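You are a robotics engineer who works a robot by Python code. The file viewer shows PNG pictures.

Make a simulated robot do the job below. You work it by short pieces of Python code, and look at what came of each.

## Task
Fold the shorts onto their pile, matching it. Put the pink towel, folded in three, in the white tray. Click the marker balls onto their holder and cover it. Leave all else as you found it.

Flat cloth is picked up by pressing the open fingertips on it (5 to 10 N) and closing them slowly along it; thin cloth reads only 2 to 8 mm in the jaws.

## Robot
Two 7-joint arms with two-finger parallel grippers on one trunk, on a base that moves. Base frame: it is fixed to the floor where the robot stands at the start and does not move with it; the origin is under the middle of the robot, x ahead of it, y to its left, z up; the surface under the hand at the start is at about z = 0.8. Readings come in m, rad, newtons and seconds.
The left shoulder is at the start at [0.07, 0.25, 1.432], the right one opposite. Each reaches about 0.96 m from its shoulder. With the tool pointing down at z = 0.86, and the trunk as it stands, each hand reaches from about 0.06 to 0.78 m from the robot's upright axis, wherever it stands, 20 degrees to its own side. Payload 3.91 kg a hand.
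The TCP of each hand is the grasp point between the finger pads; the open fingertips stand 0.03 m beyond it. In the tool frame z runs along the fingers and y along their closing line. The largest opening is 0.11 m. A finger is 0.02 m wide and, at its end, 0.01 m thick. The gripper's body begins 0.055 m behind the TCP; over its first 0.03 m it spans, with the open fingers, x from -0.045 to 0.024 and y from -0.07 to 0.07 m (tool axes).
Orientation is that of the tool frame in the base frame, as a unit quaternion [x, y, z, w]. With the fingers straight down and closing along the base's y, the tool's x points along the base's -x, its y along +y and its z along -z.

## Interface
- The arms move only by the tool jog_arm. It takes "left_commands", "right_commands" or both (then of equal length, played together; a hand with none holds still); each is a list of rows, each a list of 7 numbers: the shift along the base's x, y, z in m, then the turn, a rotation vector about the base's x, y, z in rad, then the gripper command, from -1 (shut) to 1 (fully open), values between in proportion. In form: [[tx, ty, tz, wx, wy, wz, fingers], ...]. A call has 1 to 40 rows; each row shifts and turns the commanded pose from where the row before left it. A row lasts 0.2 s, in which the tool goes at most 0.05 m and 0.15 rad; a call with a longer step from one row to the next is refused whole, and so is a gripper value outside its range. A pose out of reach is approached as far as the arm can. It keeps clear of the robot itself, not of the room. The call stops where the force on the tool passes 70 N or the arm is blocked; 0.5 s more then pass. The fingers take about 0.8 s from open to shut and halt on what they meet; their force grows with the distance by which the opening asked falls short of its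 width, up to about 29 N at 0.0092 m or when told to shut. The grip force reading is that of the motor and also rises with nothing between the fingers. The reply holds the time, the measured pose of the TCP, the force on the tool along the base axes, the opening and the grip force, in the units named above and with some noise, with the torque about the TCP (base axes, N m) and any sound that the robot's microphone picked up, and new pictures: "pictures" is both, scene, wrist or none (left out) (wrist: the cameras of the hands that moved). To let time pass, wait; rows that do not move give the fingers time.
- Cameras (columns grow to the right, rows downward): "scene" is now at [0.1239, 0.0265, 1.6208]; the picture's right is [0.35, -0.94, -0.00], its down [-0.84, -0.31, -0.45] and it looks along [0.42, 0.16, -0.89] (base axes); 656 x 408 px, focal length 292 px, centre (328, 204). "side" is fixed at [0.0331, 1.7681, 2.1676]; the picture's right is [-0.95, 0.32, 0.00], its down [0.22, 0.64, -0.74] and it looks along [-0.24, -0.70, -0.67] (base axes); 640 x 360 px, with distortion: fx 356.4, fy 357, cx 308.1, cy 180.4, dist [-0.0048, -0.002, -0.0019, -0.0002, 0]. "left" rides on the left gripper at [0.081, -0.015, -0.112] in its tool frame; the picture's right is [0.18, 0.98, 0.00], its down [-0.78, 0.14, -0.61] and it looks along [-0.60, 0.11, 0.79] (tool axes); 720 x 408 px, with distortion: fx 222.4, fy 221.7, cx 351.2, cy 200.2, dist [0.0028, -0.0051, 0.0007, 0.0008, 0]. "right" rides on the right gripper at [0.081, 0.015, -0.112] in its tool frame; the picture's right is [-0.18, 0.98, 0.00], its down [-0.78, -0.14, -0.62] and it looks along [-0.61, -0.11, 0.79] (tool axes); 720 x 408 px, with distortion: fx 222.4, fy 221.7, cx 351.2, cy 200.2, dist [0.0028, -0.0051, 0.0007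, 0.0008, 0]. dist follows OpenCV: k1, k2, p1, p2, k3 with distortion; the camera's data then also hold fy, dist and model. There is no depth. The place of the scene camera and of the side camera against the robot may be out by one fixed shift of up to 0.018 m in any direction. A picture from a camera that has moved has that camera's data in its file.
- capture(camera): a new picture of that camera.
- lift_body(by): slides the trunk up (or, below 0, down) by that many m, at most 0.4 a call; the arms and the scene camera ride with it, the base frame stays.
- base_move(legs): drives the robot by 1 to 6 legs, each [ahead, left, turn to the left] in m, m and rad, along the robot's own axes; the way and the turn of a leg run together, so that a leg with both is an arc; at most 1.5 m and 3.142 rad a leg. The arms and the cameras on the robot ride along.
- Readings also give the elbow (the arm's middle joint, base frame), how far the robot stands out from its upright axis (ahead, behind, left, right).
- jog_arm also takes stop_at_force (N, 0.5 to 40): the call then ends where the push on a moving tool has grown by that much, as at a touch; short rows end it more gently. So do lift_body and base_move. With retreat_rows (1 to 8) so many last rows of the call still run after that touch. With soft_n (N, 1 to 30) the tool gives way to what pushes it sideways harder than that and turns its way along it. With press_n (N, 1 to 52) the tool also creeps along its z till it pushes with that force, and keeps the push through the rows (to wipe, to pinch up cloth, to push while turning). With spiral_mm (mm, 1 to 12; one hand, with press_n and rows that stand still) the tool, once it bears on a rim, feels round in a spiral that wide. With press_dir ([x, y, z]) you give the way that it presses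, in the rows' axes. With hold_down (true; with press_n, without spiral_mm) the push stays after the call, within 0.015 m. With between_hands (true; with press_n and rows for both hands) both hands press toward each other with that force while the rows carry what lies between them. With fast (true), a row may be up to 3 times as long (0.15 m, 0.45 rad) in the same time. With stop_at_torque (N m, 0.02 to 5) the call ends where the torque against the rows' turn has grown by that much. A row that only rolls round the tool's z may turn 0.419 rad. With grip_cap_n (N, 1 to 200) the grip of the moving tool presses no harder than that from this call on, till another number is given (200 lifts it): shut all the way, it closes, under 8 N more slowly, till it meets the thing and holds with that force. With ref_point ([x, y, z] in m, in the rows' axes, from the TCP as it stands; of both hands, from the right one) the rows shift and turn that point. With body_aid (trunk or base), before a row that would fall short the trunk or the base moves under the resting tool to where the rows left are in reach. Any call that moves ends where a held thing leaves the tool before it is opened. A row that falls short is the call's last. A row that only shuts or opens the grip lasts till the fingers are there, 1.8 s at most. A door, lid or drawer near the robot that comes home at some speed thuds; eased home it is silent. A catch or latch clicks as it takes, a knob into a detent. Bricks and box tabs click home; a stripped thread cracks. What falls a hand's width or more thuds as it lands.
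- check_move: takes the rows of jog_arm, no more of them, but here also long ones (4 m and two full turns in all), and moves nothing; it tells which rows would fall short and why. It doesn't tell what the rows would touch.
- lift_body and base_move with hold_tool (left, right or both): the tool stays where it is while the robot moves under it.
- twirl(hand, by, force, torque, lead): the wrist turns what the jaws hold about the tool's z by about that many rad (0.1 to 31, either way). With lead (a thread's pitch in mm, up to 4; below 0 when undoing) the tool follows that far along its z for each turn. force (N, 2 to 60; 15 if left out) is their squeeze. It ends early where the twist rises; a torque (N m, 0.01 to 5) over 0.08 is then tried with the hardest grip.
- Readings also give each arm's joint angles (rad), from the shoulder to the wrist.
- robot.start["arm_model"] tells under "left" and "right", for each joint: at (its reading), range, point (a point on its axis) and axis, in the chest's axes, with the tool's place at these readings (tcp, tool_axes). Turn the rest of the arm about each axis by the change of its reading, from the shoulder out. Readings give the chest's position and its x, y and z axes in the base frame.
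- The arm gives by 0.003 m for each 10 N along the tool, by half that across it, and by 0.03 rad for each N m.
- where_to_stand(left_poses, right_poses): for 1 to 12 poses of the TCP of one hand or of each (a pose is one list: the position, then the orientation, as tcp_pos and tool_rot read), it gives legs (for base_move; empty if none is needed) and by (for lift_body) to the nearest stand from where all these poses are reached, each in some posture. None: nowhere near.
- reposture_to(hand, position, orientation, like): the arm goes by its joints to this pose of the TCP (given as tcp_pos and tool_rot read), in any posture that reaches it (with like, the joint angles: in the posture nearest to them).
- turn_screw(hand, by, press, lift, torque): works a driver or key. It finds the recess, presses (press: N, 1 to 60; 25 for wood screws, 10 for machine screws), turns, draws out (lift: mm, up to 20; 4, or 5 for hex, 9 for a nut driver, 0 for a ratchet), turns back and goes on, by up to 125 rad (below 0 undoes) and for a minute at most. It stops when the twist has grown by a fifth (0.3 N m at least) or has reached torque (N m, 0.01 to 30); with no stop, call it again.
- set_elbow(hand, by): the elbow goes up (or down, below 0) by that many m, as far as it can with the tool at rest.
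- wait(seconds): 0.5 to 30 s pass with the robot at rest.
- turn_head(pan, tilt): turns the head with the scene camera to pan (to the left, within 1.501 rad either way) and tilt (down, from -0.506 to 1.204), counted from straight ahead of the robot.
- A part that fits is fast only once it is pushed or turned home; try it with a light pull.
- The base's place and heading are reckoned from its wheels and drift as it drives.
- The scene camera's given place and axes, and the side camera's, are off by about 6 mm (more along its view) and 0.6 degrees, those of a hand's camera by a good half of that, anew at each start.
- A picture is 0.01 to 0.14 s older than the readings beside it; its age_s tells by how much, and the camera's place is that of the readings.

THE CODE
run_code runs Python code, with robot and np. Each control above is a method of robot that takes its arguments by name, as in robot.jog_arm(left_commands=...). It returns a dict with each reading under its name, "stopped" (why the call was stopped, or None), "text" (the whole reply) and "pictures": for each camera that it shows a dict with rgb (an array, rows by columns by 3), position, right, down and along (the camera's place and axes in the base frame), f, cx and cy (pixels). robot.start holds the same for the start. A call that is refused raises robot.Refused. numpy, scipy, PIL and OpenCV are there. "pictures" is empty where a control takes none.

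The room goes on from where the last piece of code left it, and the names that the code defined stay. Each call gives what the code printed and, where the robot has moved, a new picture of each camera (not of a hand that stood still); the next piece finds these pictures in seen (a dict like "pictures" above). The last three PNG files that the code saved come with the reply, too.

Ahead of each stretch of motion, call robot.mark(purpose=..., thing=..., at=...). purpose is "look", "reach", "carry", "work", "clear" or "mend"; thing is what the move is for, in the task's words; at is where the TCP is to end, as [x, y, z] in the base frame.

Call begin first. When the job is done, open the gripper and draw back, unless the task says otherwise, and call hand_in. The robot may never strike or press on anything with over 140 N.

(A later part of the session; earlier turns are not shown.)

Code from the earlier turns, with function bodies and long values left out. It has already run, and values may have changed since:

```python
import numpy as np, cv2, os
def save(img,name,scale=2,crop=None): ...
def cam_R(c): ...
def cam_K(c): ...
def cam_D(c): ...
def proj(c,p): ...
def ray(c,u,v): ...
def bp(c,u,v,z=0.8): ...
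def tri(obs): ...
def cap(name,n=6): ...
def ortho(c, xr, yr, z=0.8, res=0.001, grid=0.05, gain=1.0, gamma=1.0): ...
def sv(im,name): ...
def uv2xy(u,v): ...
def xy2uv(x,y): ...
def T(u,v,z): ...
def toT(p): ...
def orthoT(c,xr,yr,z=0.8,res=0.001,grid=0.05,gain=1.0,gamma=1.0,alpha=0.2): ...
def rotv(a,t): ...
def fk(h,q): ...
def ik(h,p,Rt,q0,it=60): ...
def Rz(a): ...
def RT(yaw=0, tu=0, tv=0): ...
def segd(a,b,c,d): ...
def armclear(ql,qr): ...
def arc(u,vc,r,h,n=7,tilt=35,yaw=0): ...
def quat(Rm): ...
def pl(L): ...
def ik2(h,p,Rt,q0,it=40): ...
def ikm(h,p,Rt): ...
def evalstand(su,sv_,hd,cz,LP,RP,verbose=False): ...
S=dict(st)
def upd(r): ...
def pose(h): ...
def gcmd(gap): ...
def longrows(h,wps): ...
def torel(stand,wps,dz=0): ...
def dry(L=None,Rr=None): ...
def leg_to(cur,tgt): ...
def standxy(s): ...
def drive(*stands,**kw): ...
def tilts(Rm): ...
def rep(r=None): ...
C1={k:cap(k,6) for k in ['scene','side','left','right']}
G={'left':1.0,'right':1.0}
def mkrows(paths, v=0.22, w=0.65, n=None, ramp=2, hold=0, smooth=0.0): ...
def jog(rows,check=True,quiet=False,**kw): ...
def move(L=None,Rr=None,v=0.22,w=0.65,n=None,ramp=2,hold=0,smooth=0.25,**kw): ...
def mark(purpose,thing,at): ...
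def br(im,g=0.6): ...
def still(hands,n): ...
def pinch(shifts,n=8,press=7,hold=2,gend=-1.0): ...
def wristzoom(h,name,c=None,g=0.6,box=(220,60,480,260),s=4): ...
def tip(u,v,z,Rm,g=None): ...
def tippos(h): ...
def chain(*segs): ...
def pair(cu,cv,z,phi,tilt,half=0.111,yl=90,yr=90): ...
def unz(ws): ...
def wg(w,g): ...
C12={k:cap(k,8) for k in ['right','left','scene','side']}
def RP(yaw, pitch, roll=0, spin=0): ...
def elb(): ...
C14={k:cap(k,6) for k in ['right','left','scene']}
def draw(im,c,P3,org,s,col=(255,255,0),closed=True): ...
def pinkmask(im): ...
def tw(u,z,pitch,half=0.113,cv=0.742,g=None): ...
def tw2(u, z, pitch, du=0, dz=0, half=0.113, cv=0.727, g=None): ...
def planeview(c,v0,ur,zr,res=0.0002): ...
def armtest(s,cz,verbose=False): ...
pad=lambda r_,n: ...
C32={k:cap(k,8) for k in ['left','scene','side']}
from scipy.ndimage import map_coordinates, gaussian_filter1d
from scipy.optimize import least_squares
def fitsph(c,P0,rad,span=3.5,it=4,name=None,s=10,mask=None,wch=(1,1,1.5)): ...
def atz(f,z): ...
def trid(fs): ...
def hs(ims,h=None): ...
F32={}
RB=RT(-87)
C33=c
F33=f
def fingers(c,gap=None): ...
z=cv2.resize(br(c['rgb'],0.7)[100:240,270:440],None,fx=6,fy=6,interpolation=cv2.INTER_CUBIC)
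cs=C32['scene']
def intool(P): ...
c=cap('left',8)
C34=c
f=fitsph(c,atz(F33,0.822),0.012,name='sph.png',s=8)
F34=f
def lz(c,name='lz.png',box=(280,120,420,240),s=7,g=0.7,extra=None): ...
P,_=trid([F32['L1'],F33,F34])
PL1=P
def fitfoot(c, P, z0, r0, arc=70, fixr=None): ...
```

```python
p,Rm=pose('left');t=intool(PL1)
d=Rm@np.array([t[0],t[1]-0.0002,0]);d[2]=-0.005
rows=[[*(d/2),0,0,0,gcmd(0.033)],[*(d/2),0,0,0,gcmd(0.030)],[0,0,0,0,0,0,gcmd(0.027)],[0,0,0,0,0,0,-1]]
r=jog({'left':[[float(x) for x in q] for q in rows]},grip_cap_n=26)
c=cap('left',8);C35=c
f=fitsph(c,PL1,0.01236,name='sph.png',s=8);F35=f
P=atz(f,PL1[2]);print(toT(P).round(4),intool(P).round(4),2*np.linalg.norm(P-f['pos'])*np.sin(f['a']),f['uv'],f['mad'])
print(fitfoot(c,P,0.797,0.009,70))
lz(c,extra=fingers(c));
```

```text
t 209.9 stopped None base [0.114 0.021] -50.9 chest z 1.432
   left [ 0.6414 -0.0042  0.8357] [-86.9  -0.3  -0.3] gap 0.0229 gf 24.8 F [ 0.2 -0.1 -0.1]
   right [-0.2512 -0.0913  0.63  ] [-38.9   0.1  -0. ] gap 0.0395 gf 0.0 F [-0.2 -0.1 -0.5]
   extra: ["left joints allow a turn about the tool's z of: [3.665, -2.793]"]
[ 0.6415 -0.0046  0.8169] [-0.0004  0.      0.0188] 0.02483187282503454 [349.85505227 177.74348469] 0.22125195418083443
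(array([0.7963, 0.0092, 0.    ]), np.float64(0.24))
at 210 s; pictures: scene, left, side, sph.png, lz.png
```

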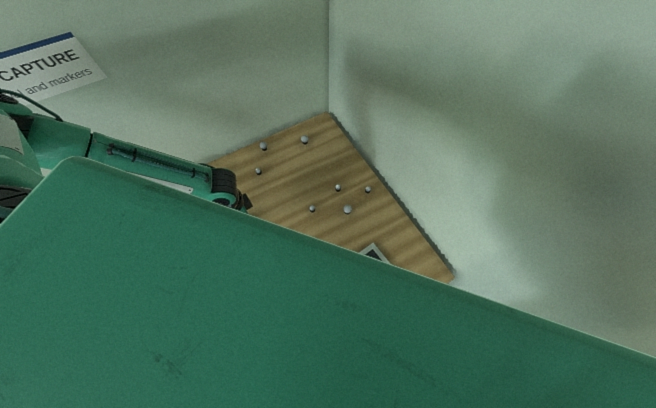

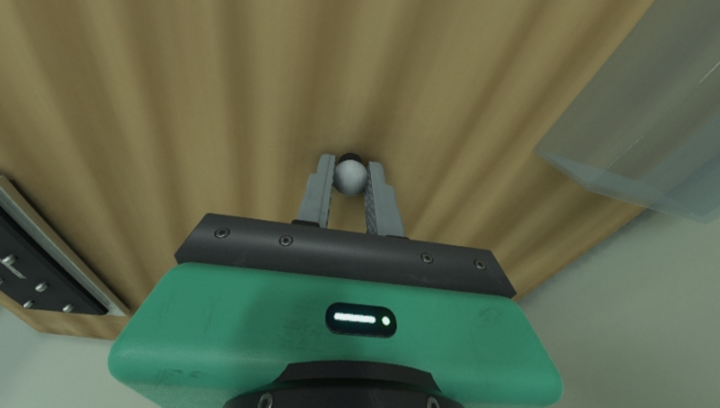

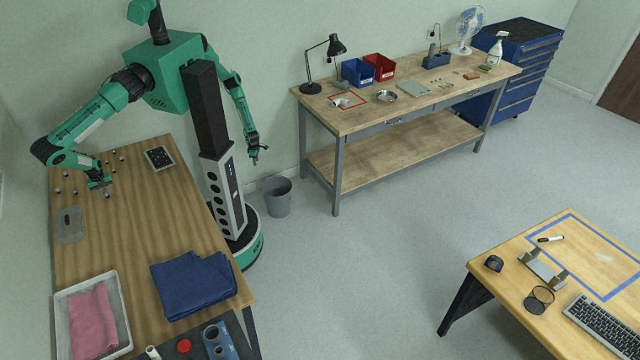

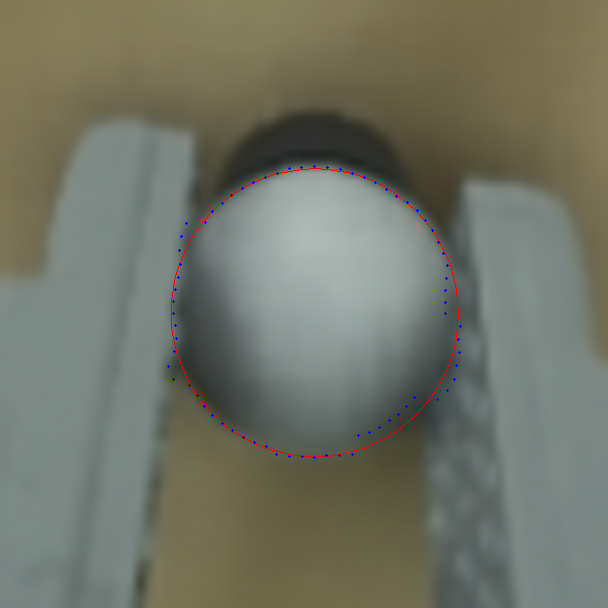

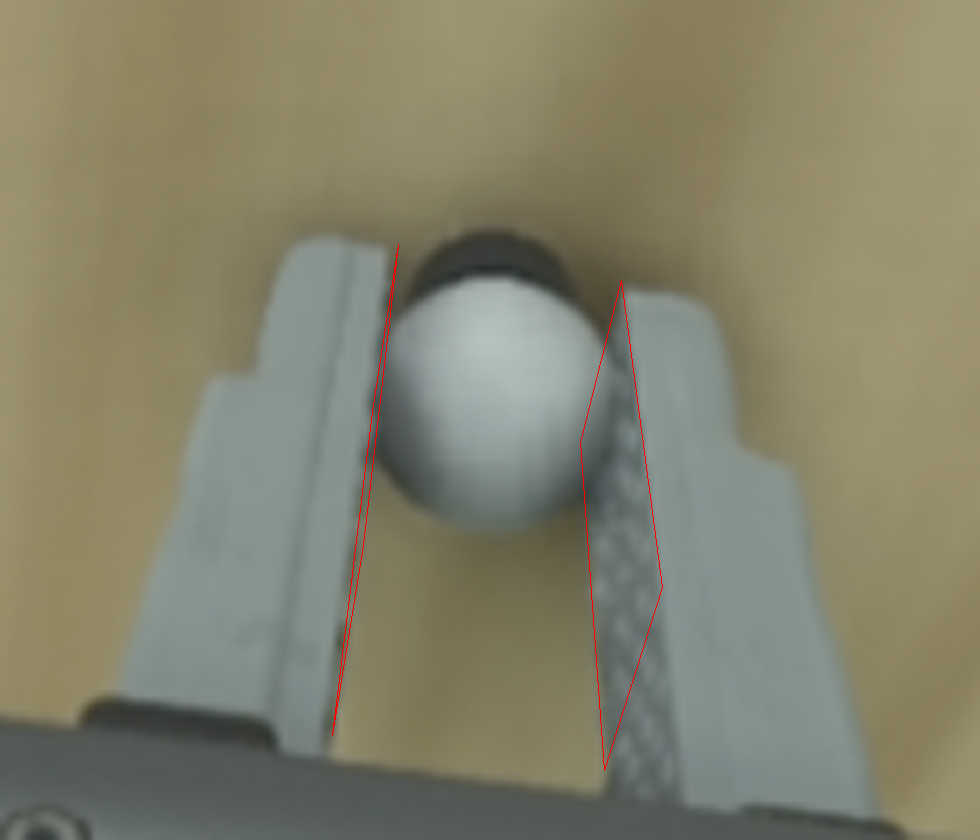

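```python
BT=intool(P)
ims=[orthoT(c_,(0.25,0.41),(-0.31,-0.06),z=z_,res=0.0004,gamma=0.7,grid=0.02) for z_ in (0.812,0.822) for c_ in (C32['left'],C33)]
sv(np.vstack([np.hstack(ims[:2]),np.hstack(ims[2:])]),'ho.png')
save(br(C33['rgb'],0.6),'hold.png',8,(0,140,160,300))
```

```text
at 210 s; pictures: ho.png, hold.png
```

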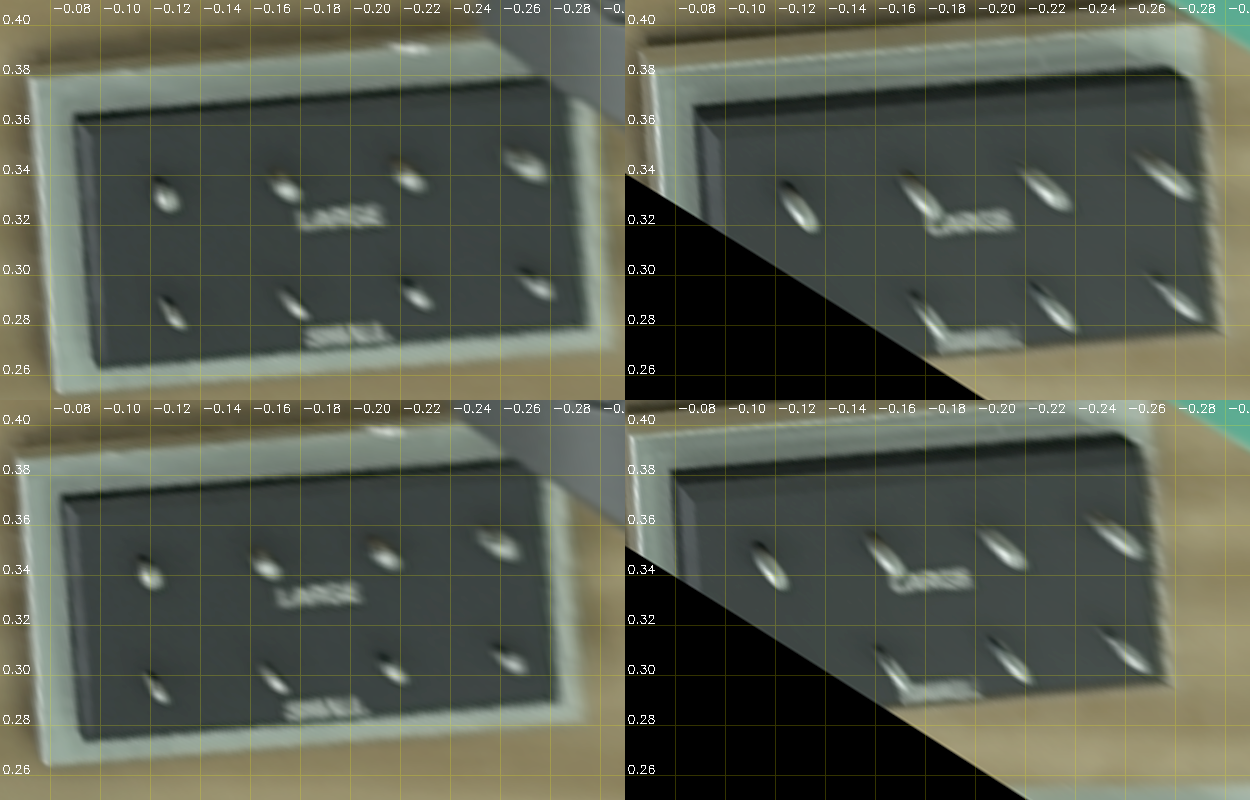

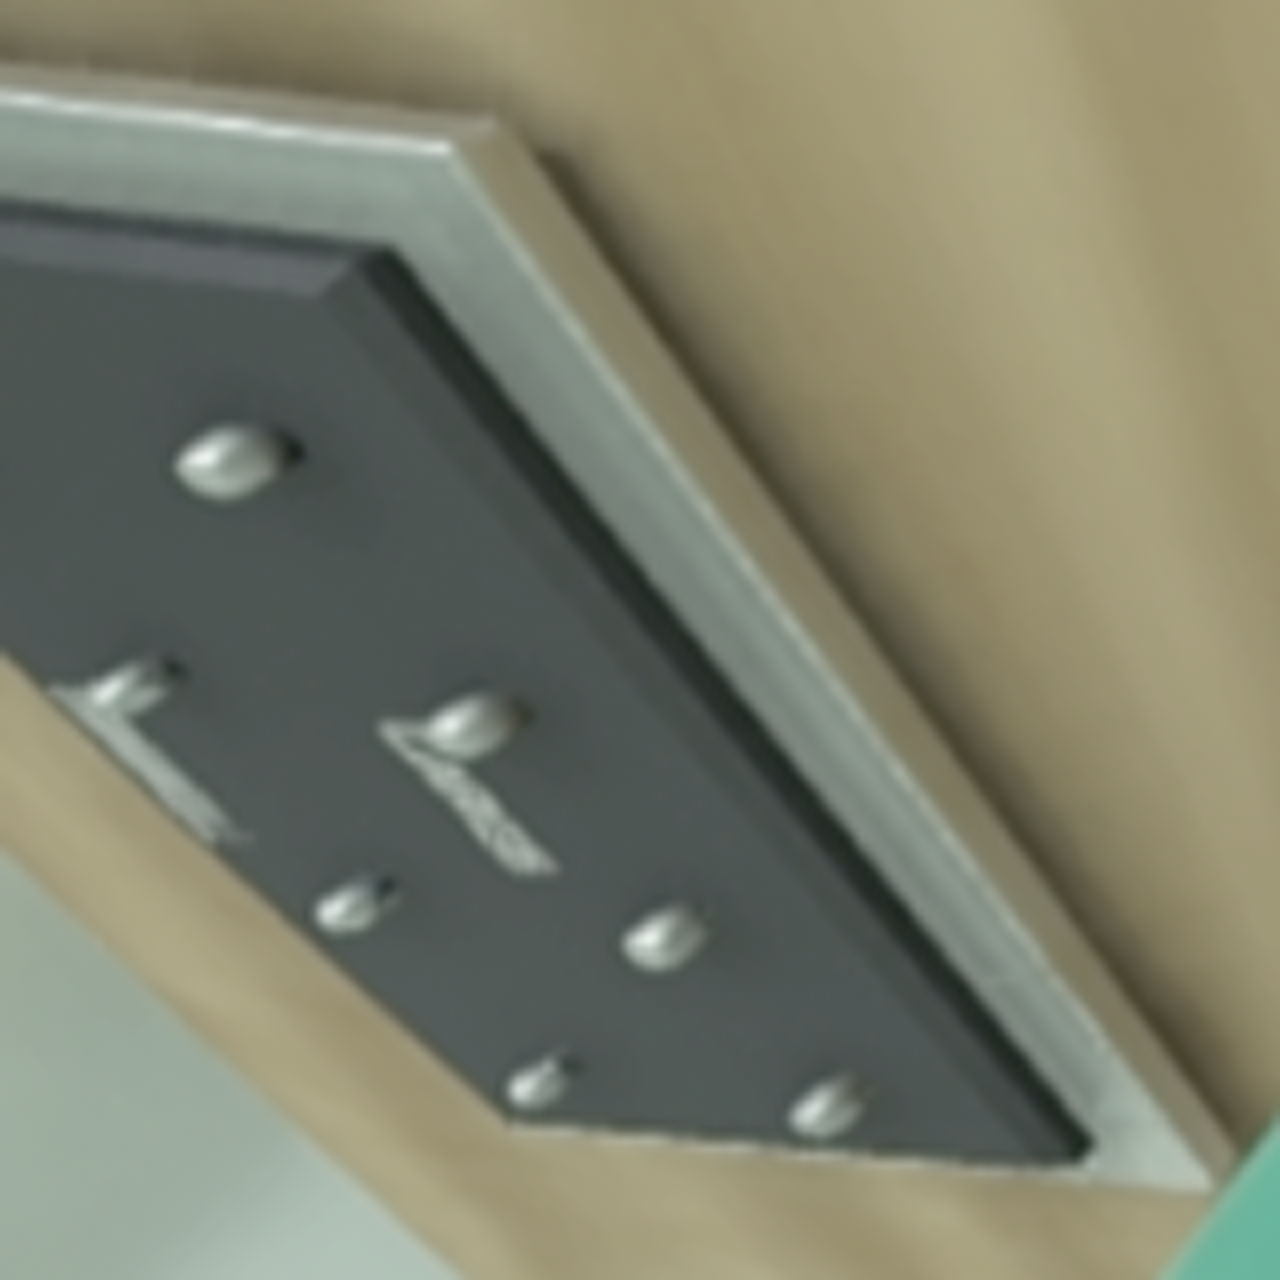

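```python
mark('carry','large marker ball',T(0.3365,-0.1225,0.855))
p,Rm=pose('left');pt=toT(p)
r=move(L=[(T(pt[0]-0.005,pt[1]-0.002,0.885),RB),(T(0.49,-0.063,0.925),RB),(T(0.345,-0.119,0.92),RB),(T(0.3365,-0.1225,0.902),RB)],v=0.2,hold=1)
c=cap('left',8);C36=c
p,Rm=pose('left')
f=fitsph(c,p+Rm@BT,0.01236,s=8);print(f['uv'],F35['uv'])
save(br(c['rgb'],0.7),'l.png',3,(180,40,520,280))
lz(c,g=0.6);
```

```text
t 213.3 stopped None base [0.114 0.021] -50.9 chest z 1.4309
   left [ 0.3369 -0.1229  0.9021] [-86.9   0.2   0.2] gap 0.0229 gf 25.2 F [ 0.1 -0.2 -0.3]
   right [-0.2517 -0.0918  0.6296] [-38.9   0.2  -0.1] gap 0.0395 gf 0.0 F [-0.1  0.1 -0.4]
   extra: ["left joints allow a turn about the tool's z of: [4.712, -3.316]"]
[349.79697248 177.68054227] [349.85505227 177.74348469]
at 213 s; pictures: scene, left, side, l.png, lz.png
```

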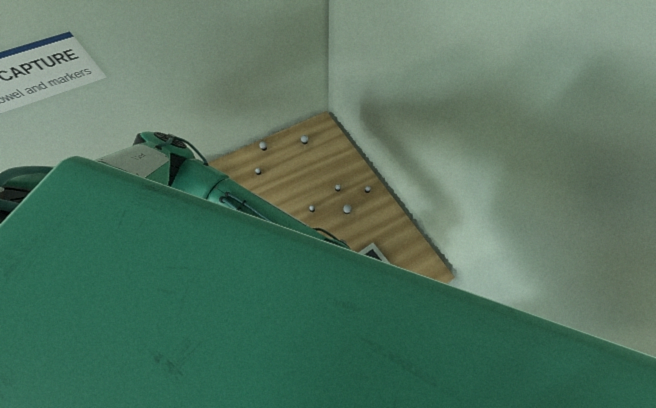

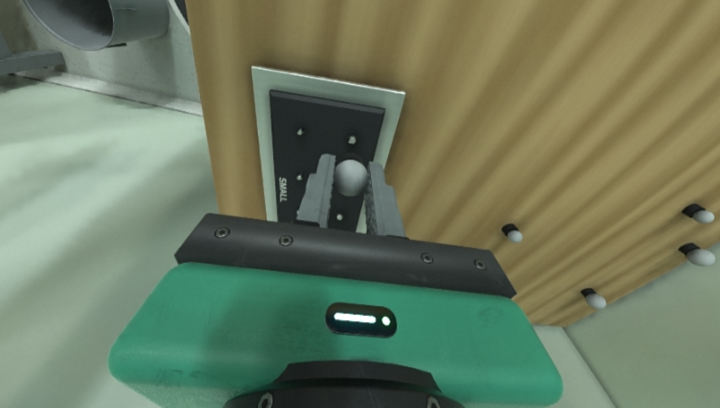

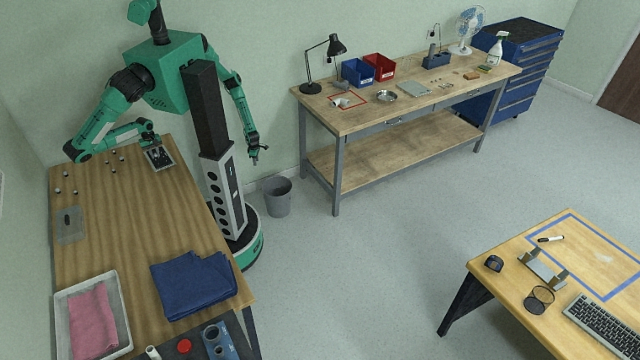

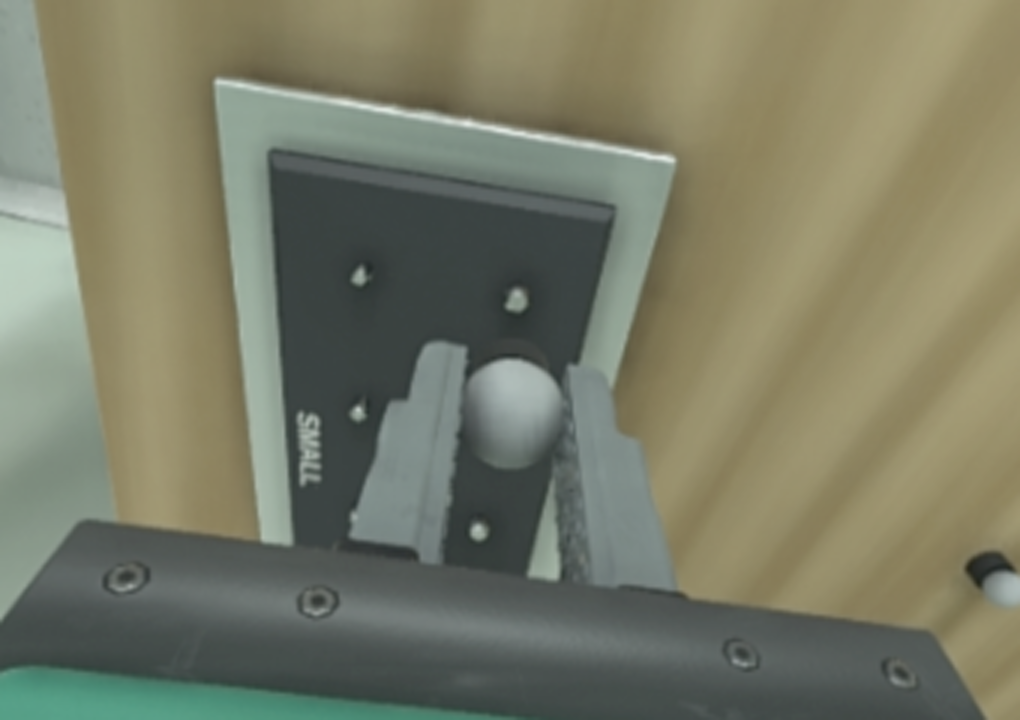

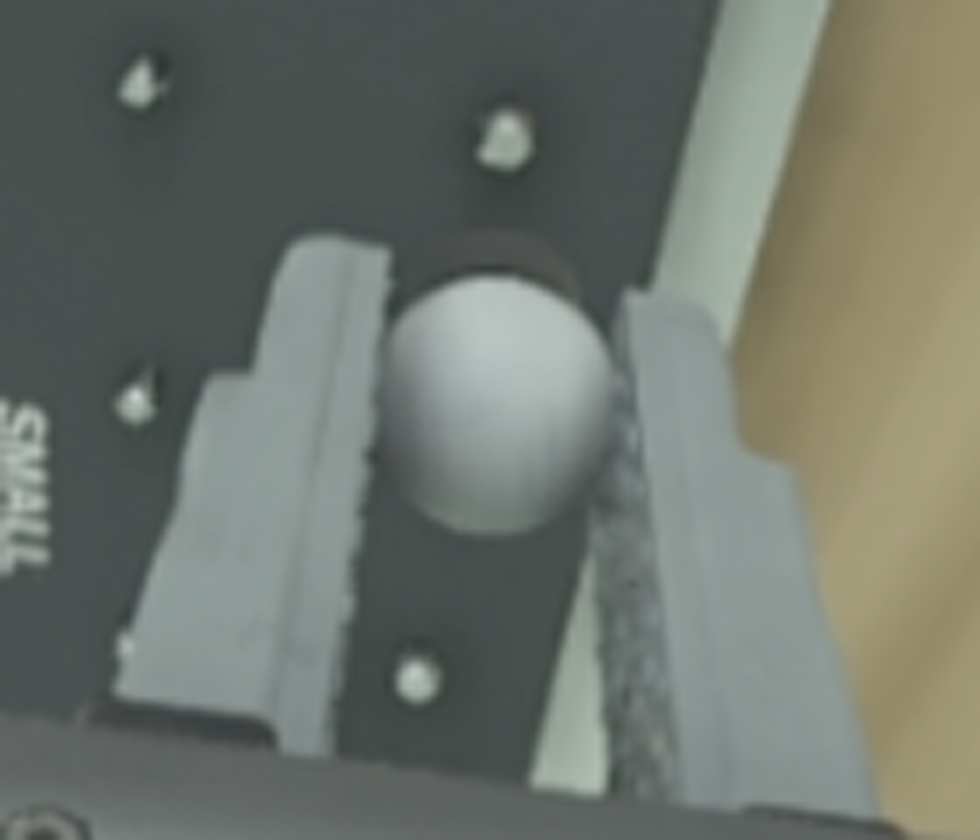

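```python
def blob(c,uv,rad=5,thr=0.35):
    im=c['rgb'].astype(float).mean(2);u0,v0=uv
    for it in range(3):
        xs=np.arange(-rad,rad+.01,0.25);X,Y=np.meshgrid(xs,xs);m=X**2+Y**2<=rad**2
        I=map_coordinates(im,[v0+Y,u0+X],order=1);bg=np.median(I[m&(X**2+Y**2>(rad-1)**2)])
        W=np.clip((I-bg)/((I[m].max()-bg)*thr),0,1)*m;W[W<0.3]=0
        u0+=(W*X).sum()/W.sum();v0+=(W*Y).sum()/W.sum()
    return u0,v0
def px8(x,y,o,s=8): return ((x+.5)/s-.5+o[0],(y+.5)/s-.5+o[1])
c2,c3,c6=C32['left'],C33,C36
o2,o3,o6=(70,100),(0,140),(280,120)
obs={'L1':[(c2,*blob(c2,px8(612,372,o2))),(c3,*blob(c3,px8(232,462,o3),9)),(c6,*blob(c6,px8(506,140,o6,7),6.5))],
'L4':[(c2,*blob(c2,px8(882,925,o2))),(c3,*blob(c3,px8(828,1108,o3),7)),(c6,*blob(c6,px8(417,680,o6,7)))],
'S1':[(c2,*blob(c2,px8(355,340,o2))),(c6,*blob(c6,px8(140,85,o6,7)))],
'L2':[(c2,*blob(c2,px8(710,585,o2),4.5))],'L3':[(c2,*blob(c2,px8(802,770,o2))),(c3,*blob(c3,px8(665,937,o3),7))],
'plateFL':[(c2,*px8(800,148,o2)),(c3,*px8(452,150,o3)),(c6,*px8(676,158,(180,40),3))],
'plateNL':[(c2,*px8(53,66,o2)),(c6,*px8(215,79,(180,40),3))],
'blockFL':[(c2,*px8(700,248,o2)),(c3,*px8(322,298,o3)),(c6,*px8(601,222,(180,40),3))]}
for k,o in obs.items():
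    if len(o)>1:
        P,e=tri(o);print(k,toT(P).round(4),e)
for z in(0.816,0.818,0.82,0.822,0.824):
    print(z,[toT(bp(*obs[k][-1],z)).round(4)[:2].tolist() for k in('L1','L4','S1')])
p,Rm=pose('left');print('foot',toT(p+Rm@(BT+[0,0,0.0204])).round(4))
save(br(c6['rgb'],0.6),'pz.png',16,(285,115,375,160))
```

```text
L1 [ 0.3379 -0.1209  0.8204] [[0.3, -0.1], [-0.3, 0.1], [-0.1, 0.0]]
L4 [ 0.3547 -0.2462  0.8207] [[0.3, -5.7], [-2.1, -9.8], [2.5, 18.6]]
S1 [ 0.2906 -0.1248  0.8193] [[0.1, 0.1], [-0.0, -0.2]]
L3 [ 0.3437 -0.2177  0.8187] [[0.1, 0.0], [-0.1, -0.1]]
plateFL [ 0.3744 -0.0755  0.8058] [[-0.4, -0.4], [0.0, -0.5], [0.1, 1.2]]
plateNL [ 0.2458 -0.0855  0.8058] [[-0.4, -0.5], [0.3, 1.0]]
blockFL [ 0.3573 -0.0952  0.8138] [[0.0, -0.1], [-0.3, -0.4], [0.0, 0.7]]
0.816 [[0.3384, -0.1227], [0.3461, -0.2203], [0.2901, -0.1264]]
0.818 [[0.3382, -0.1219], [0.3458, -0.2185], [0.2904, -0.1256]]
0.82 [[0.338, -0.1211], [0.3455, -0.2167], [0.2907, -0.1247]]
0.822 [[0.3378, -0.1203], [0.3453, -0.2149], [0.291, -0.1239]]
0.824 [[0.3376, -0.1195], [0.345, -0.2131], [0.2913, -0.1231]]
foot [ 0.3369 -0.1231  0.8629]
at 213 s; pictures: pz.png
```

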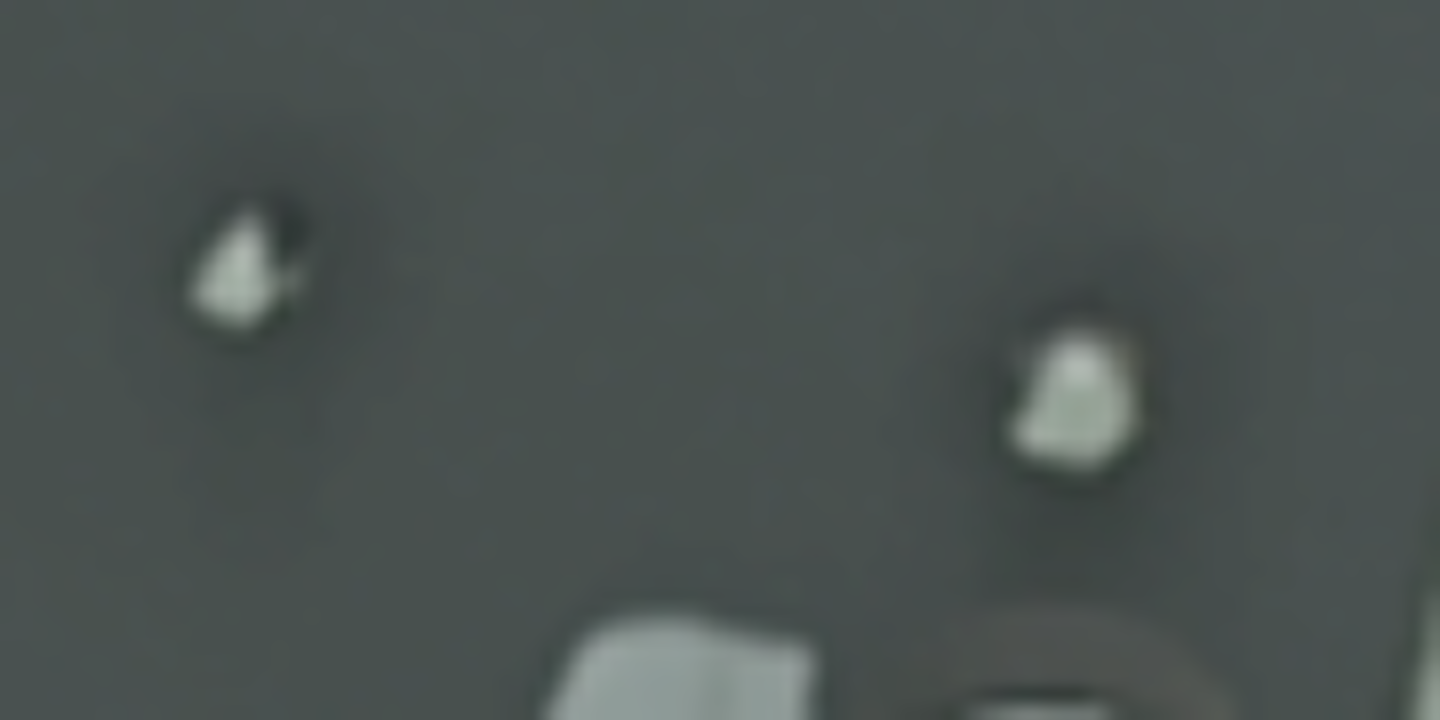

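```python
PO={'L1':np.array([0.3379,-0.1210])}
FT=BT+[0,0,0.0204]
def foot():
    p,Rm=pose('left');return toT(p+Rm@FT)
def tcpfor(uv,z,Rm=None):
    Rm=RB if Rm is None else Rm
    return T(uv[0],uv[1],z)-Rm@FT
r=move(L=[(tcpfor(PO['L1'],0.845),RB),(tcpfor(PO['L1'],0.830),RB)],v=0.07,hold=1,quiet=True)
print('foot',foot().round(4),toT(np.array(S['left_contact_force'])).round(1))
f0=foot();e=T(*(PO['L1']-f0[:2]),0)
rows=[[e[0],e[1],-0.002,0,0,0,-1]]+[[0,0,-0.002,0,0,0,-1]]*8
r=jog({'left':[[float(x) for x in q] for q in rows]},stop_at_force=5)
print('foot',foot().round(4),S['left_torque'])
c=cap('left',6);C37=c;lz(c,g=0.6);
```

```text
foot [ 0.3385 -0.1209  0.8301] [-0.1  0.  -0.2]
t 216.9 stopped stopped in row 9 (left hand): the force on the tool changed by as much as was asked; the commanded pose now lies on the row's line, as far along as the tool got base [0.114 0.021] -50.9 chest z 1.4313
   left [ 0.3375 -0.1203  0.8561] [-86.9   0.2   0.2] gap 0.0229 gf 25.3 F [ 0.  -0.5  1.9]
   right [-0.2517 -0.0917  0.6295] [-38.9   0.2  -0.1] gap 0.0395 gf 0.0 F [ 0.   0.1 -0.3]
   extra: ["left joints allow a turn about the tool's z of: [4.712, -3.316]", "stopped in row 9 (left hand): the force on the tool changed by as much as was asked; the commanded pose now lies on the row's line, as far along as the tool got"]
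foot [ 0.3375 -0.1205  0.8169] [0.02, -0.02, 0.0]
at 217 s; pictures: scene, left, side, lz.png
```

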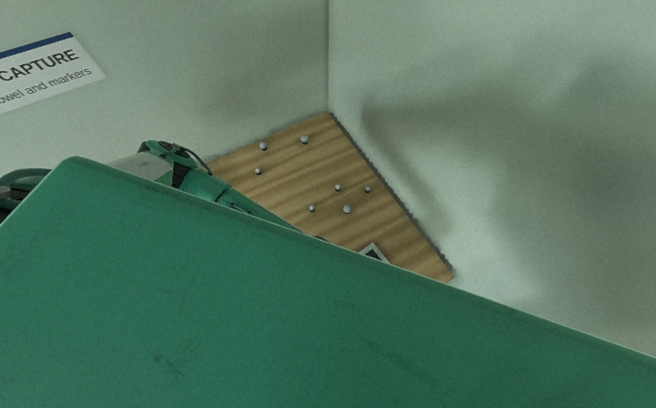

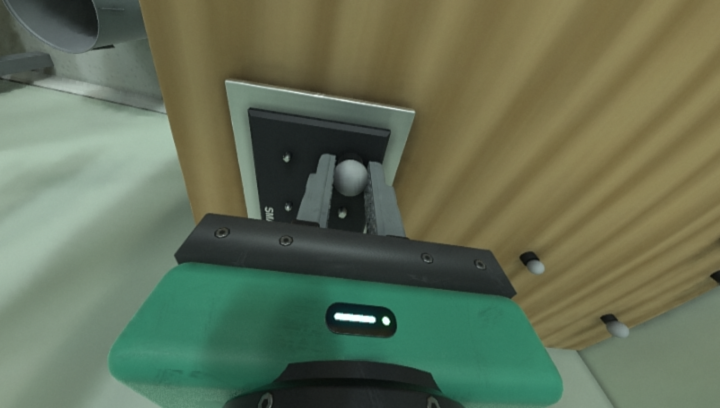

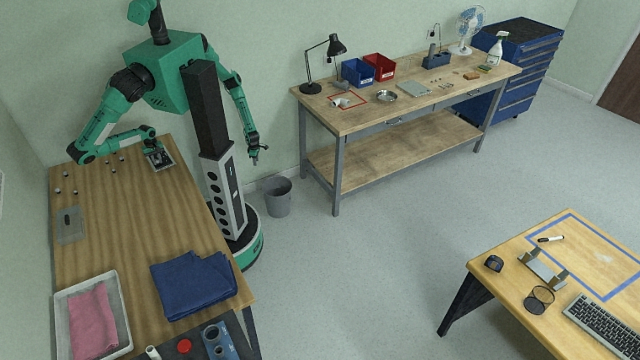

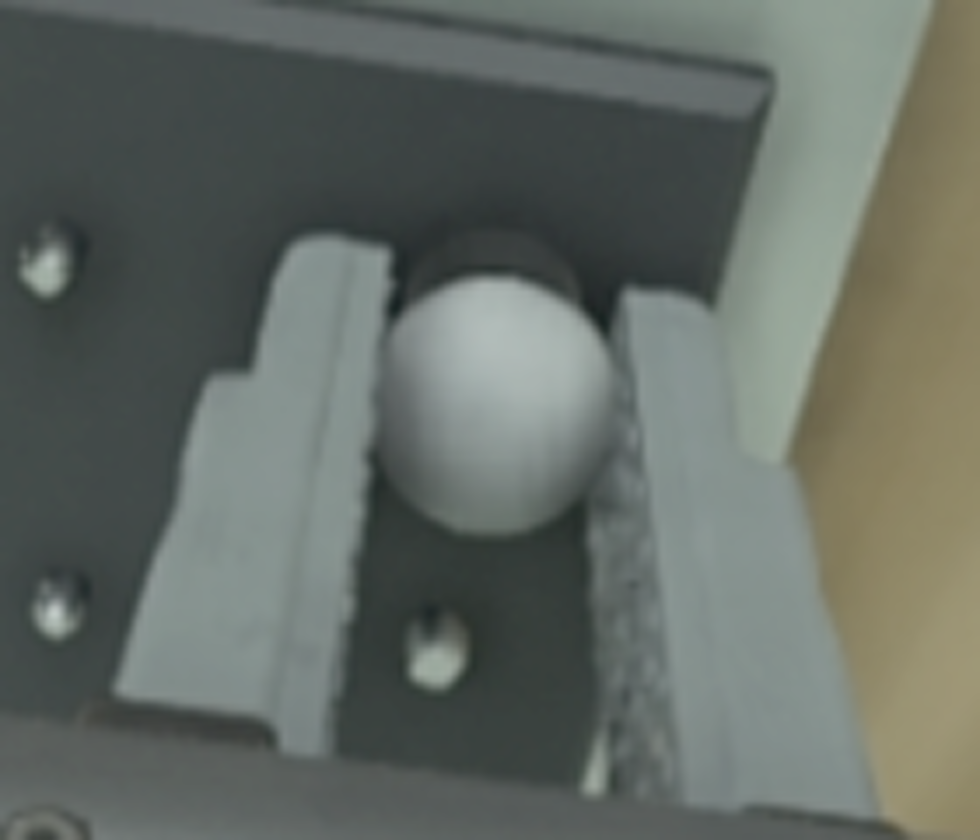

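```python
mark('work','large marker ball',tcpfor(PO['L1'],0.814))
r=jog(still(['left'],5),press_n=18)
print('foot',foot().round(4),S['left_torque'],S.get('left_mean force'))
print(r['text'][-400:])
c=cap('left',6);C38=c;p,Rm=pose('left')
f=fitsph(c,p+Rm@BT,0.01236,s=8);print(f['uv'],F35['uv'])
lz(c,g=0.6);
```

```text
t 218.0 stopped None base [0.114 0.021] -50.9 chest z 1.4315
   left [ 0.3377 -0.1203  0.855 ] [-86.9   0.1  -0.1] gap 0.0229 gf 25.5 F [ 3.3  1.7 16.3]
   right [-0.2518 -0.0913  0.6294] [-38.9   0.1  -0.2] gap 0.0395 gf 0.1 F [ 0.   0.  -0.2]
   extra: ["left joints allow a turn about the tool's z of: [4.712, -3.316]", 'heard: snap']
foot [ 0.3378 -0.1206  0.8158] [0.08, -0.13, 0.02] [1.76, 1.89, 13.92]
t_elbow: [-0.182, -0.3559, 1.1139]
left joints allow a turn about the tool's z of: [4.712, -3.316]
trunk travel left (down, up): [-0.867, 0.073]
robot x, y, heading: [0.108, 0.0416, -0.702]
stands out: [0.36, 0.29, 0.51, 0.57]
chest position: [0.1109, 0.0372, 1.4315]
chest axes: [[0.7641, -0.6451, -0.0006], [0.6451, 0.7641, 0.0005], [0.0001, -0.0007, 1.0]]
head pan, tilt: [0.36, 1.105]
heard: snap
[349.8589946  177.76818462] [349.85505227 177.74348469]
at 218 s; pictures: scene, side, lz.png
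```

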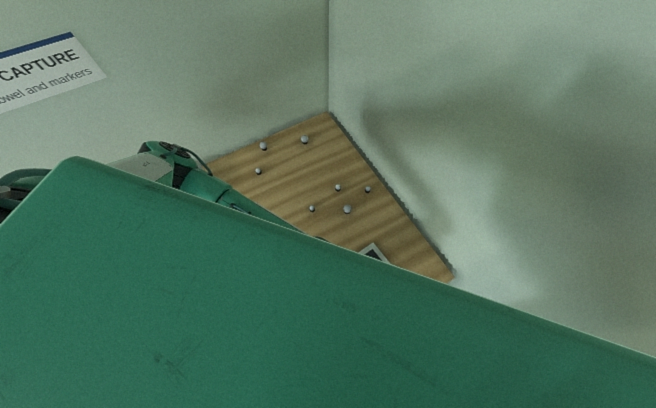

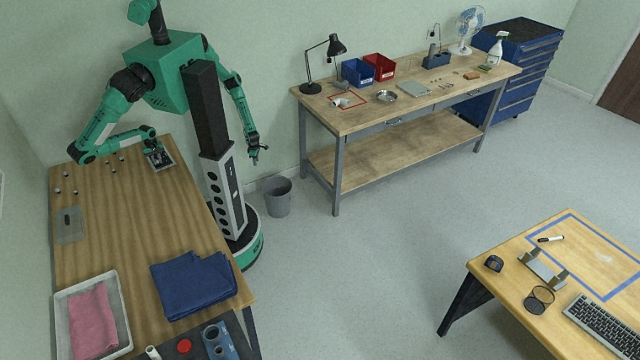

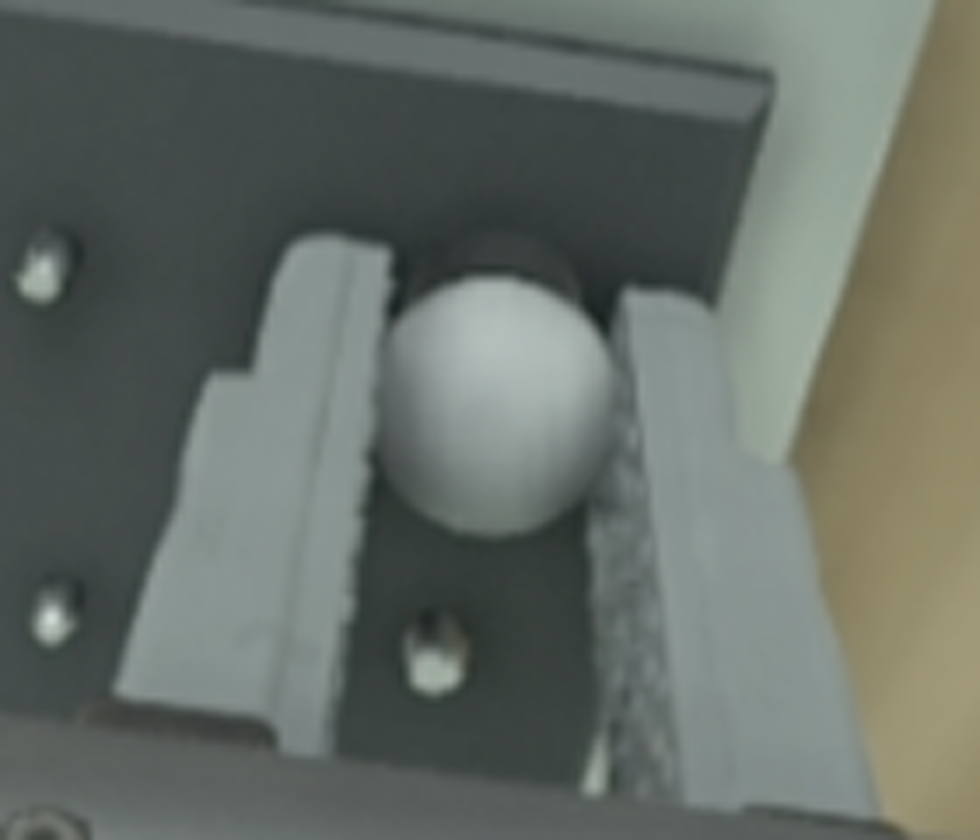

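```python
def now():
    r=upd(robot.capture(camera='left'));return toT(np.array(S['left_contact_force'])).round(1),foot().round(4)
print(now(),now())
```

```text
(array([ 3.3,  1.7, 16.3]), array([ 0.3378, -0.1206,  0.8158])) (array([ 3.3,  1.7, 16.3]), array([ 0.3378, -0.1206,  0.8158]))
at 218 s; pictures: none, as the robot has not moved
```

```python
def up(dz,n=2,hold=2,**kw):
    r=jog({'left':[[0,0,dz/n,0,0,0,G['left']]]*n+[[0,0,0,0,0,0,G['left']]]*hold},quiet=True,check=False,**kw)
    ex=[l for l in r['text'].split('\n') if l.startswith(('heard','stopped'))]
    print('  up',dz,'F',toT(np.array(S['left_contact_force'])).round(1),'mean',S.get('left_mean force'),'foot',foot().round(4),ex,'t',S['clock']);return r
r=up(0.001,1)
```

```text
up 0.001 F [ 3.9  2.6 13.3] mean [3.07, 3.17, 13.4] foot [ 0.3379 -0.1206  0.8158] [] t 218.7
at 219 s; pictures: scene, side
```

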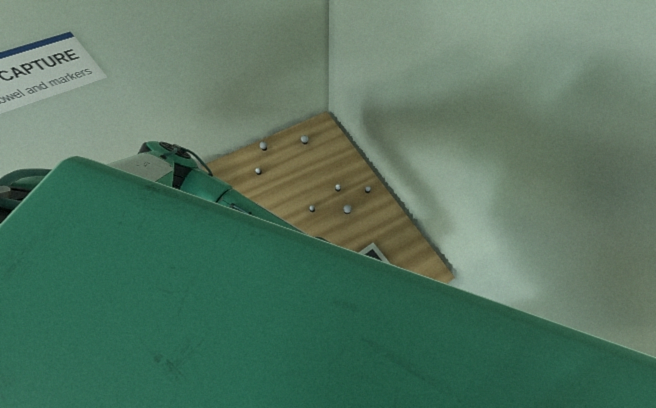

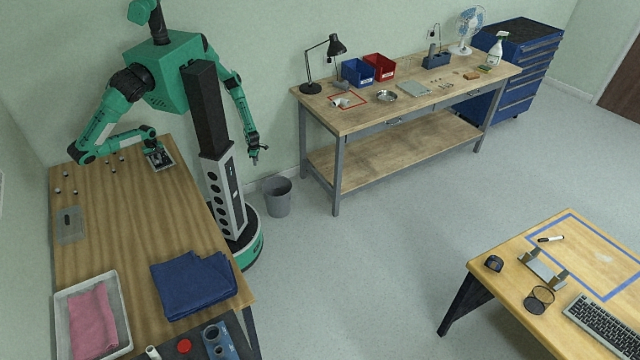

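```python
def pull(target=2.3,n=3):
    F=np.array(S['left_contact_force']);d=np.array([F[0]*0.00012,F[1]*0.00012,(F[2]+0.2+target)*0.00032])
    r=jog({'left':[[*map(float,d/n),0,0,0,G['left']]]*n+[[0,0,0,0,0,0,G['left']]]*2},quiet=True,check=False)
    ex=[l for l in r['text'].split('\n') if l.startswith(('heard','stopped:'))]
    print('  pull',(d*1000).round(1),'F',toT(np.array(S['left_contact_force'])).round(1),'mean',S.get('left_mean force'),'foot',foot().round(4),ex,'t',S['clock']);return r
r=pull()
c=cap('left',6);C39=c;lz(c,g=0.6);
```

```text
pull [0.4 0.4 5.1] F [-2.2  0.  -2.1] mean [-1.85, -0.56, -1.34] foot [ 0.3379 -0.1206  0.8158] [] t 219.8
at 220 s; pictures: scene, side, lz.png
```

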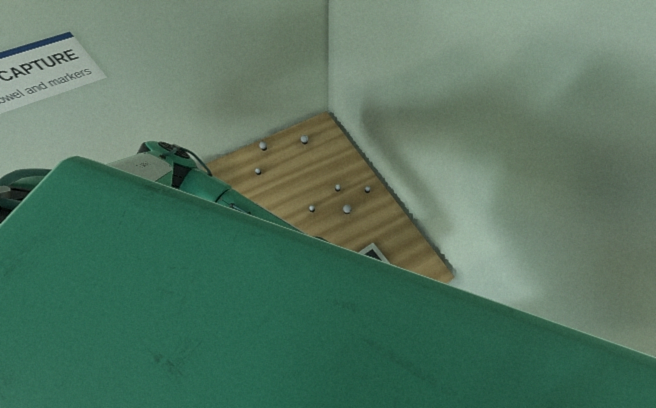

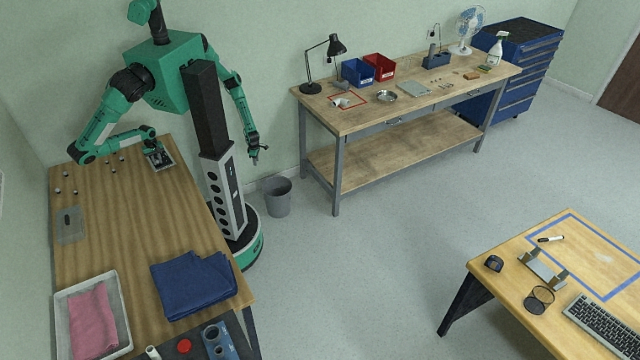

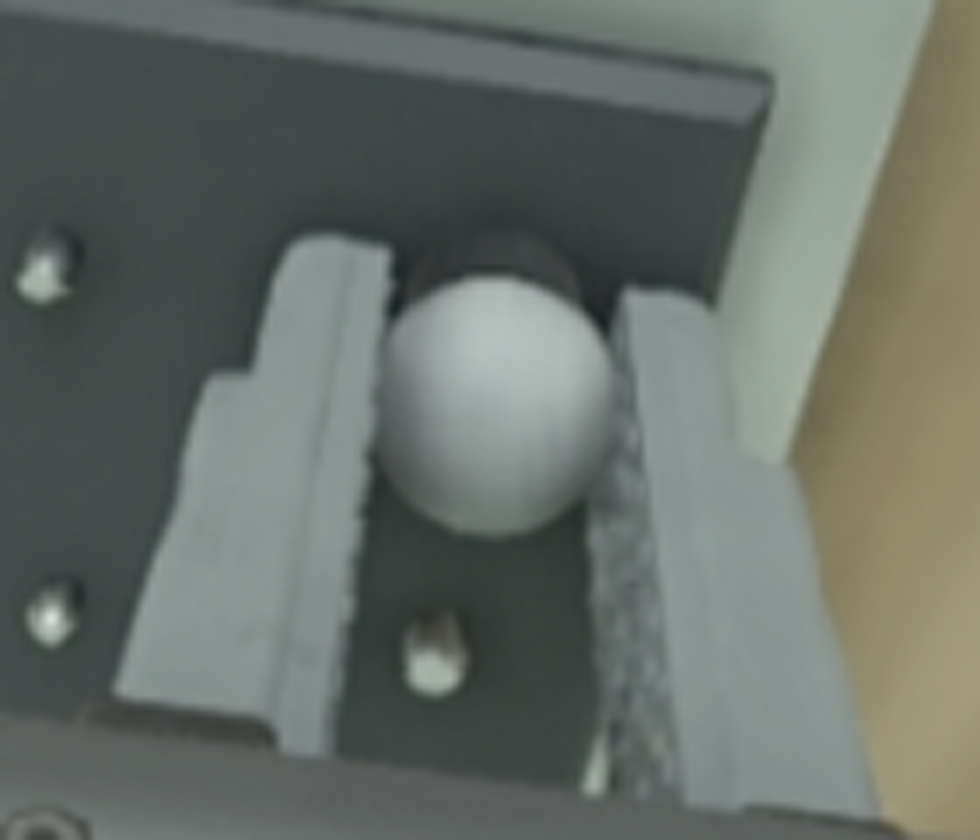

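```python
PO['L1']=foot()[:2];ZSEAT=foot()[2]
C40={'scene':cap('scene',8)}
def wall(c,uw,vr,zr,res=0.001):
    vs=np.arange(vr[1],vr[0],-res);zs=np.arange(zr[1],zr[0],-res);V,Z=np.meshgrid(vs,zs);xy=uv2xy(np.full(V.size,uw),V.ravel())
    uv=proj(c,np.stack([xy[0],xy[1],Z.ravel()],1)).astype(np.float32)
    return br(cv2.remap(c['rgb'],uv[:,0].reshape(V.shape),uv[:,1].reshape(V.shape),cv2.INTER_CUBIC),0.7)
lst=[]
for i in range(0,41):
    o=globals().get('C%d'%i)
    if isinstance(o,dict) and 'scene' in o and isinstance(o['scene'],dict):
        cs=o['scene'];q=proj(cs,T(0.95,0.05,1.2))[0];print(i,toT(np.array(cs['position'])).round(2),q.round())
save(br(C40['scene']['rgb'],0.7),'s.png',2)
```

```text
0 [0.13 0.   1.62] [365. -10.]
1 [0.22 0.51 1.62] [523.  13.]
2 [0.22 0.51 1.62] [524.  13.]
3 [0.22 0.51 1.62] [523.  13.]
4 [0.22 0.24 1.62] [409.  12.]
6 [0.22 0.24 1.62] [409.  12.]
8 [0.22 0.24 1.62] [409.  11.]
9 [-0.02  0.98  1.62] [661. -45.]
10 [-0.02  0.98  1.62] [661. -44.]
11 [-0.02  0.98  1.62] [661. -43.]
12 [0.21 0.25 1.62] [526.  37.]
13 [0.21 0.25 1.62] [526.  37.]
14 [0.28 0.19 1.62] [340.  21.]
16 [0.28 0.19 1.62] [340.  22.]
17 [0.28 0.19 1.62] [340.  21.]
18 [0.24 0.62 1.62] [790. 136.]
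19 [0.24 0.62 1.62] [790. 136.]
20 [0.24 0.62 1.62] [792. 136.]
21 [0.24 0.62 1.62] [794. 135.]
22 [0.24 0.62 1.62] [791. 136.]
23 [0.24 0.62 1.62] [791. 136.]
24 [0.24 0.62 1.62] [790. 136.]
25 [0.24 0.62 1.62] [791. 136.]
26 [0.24 0.62 1.62] [792. 136.]
27 [0.24 0.62 1.62] [791. 136.]
28 [0.24 0.62 1.62] [790. 136.]
29 [0.24 0.62 1.62] [791. 136.]
30 [0.24 0.62 1.62] [791. 136.]
31 [0.24 0.62 1.62] [789. 135.]
32 [ 0.21 -0.06  1.62] [114.  53.]
40 [ 0.21 -0.06  1.62] [113.  53.]
at 220 s; pictures: s.png
```

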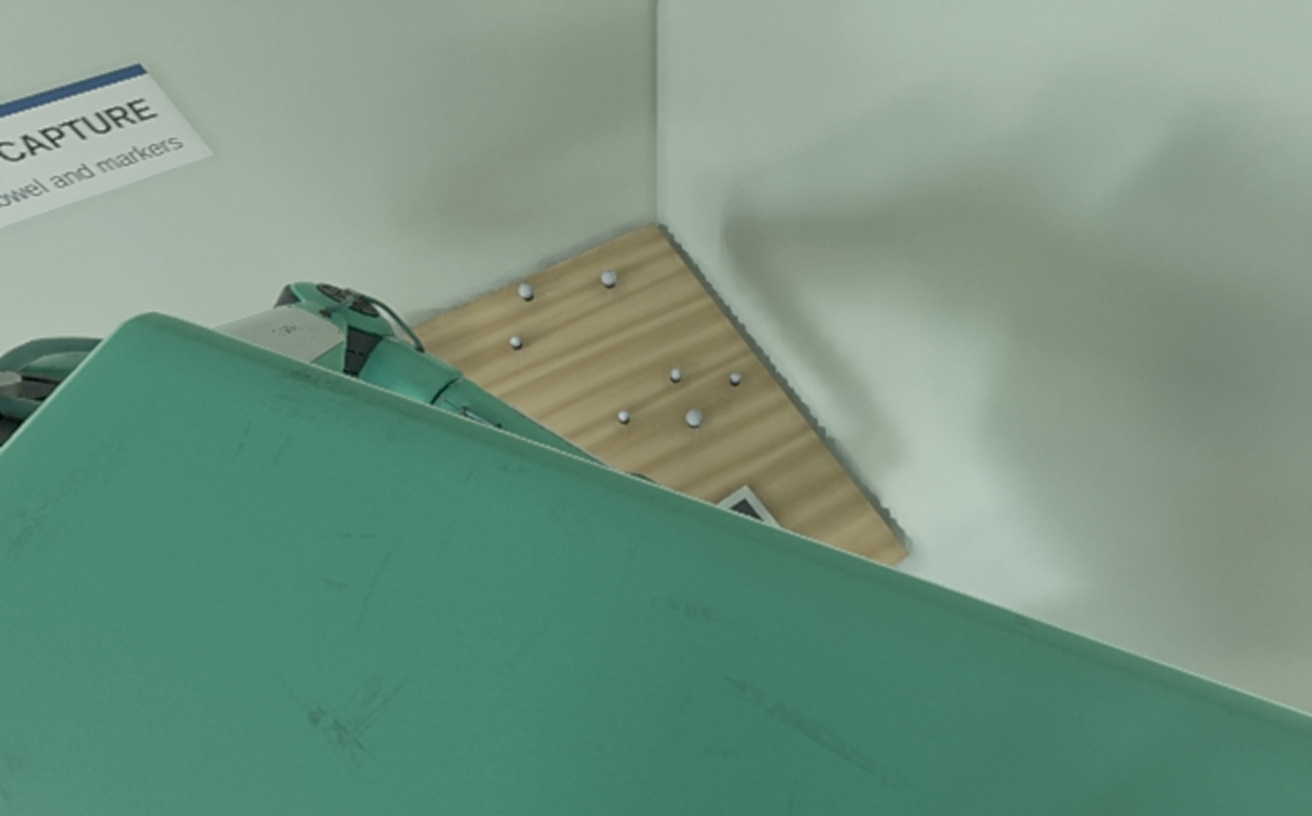

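```python
ims=[];im2=[]
for cs in (C1['scene'],C12['scene'],C14['scene'],C40['scene']):
    ims.append(wall(cs,0.95,(-0.05,0.35),(1.05,1.3)))
    im2.append(orthoT(cs,(0.75,0.95),(-0.45,-0.05),z=0.82,res=0.001,gamma=0.7))
sv(np.vstack([np.hstack(ims),np.hstack([i[:,:ims[0].shape[1]] for i in im2])]),'w.png')
```

```text
at 220 s; pictures: w.png
```

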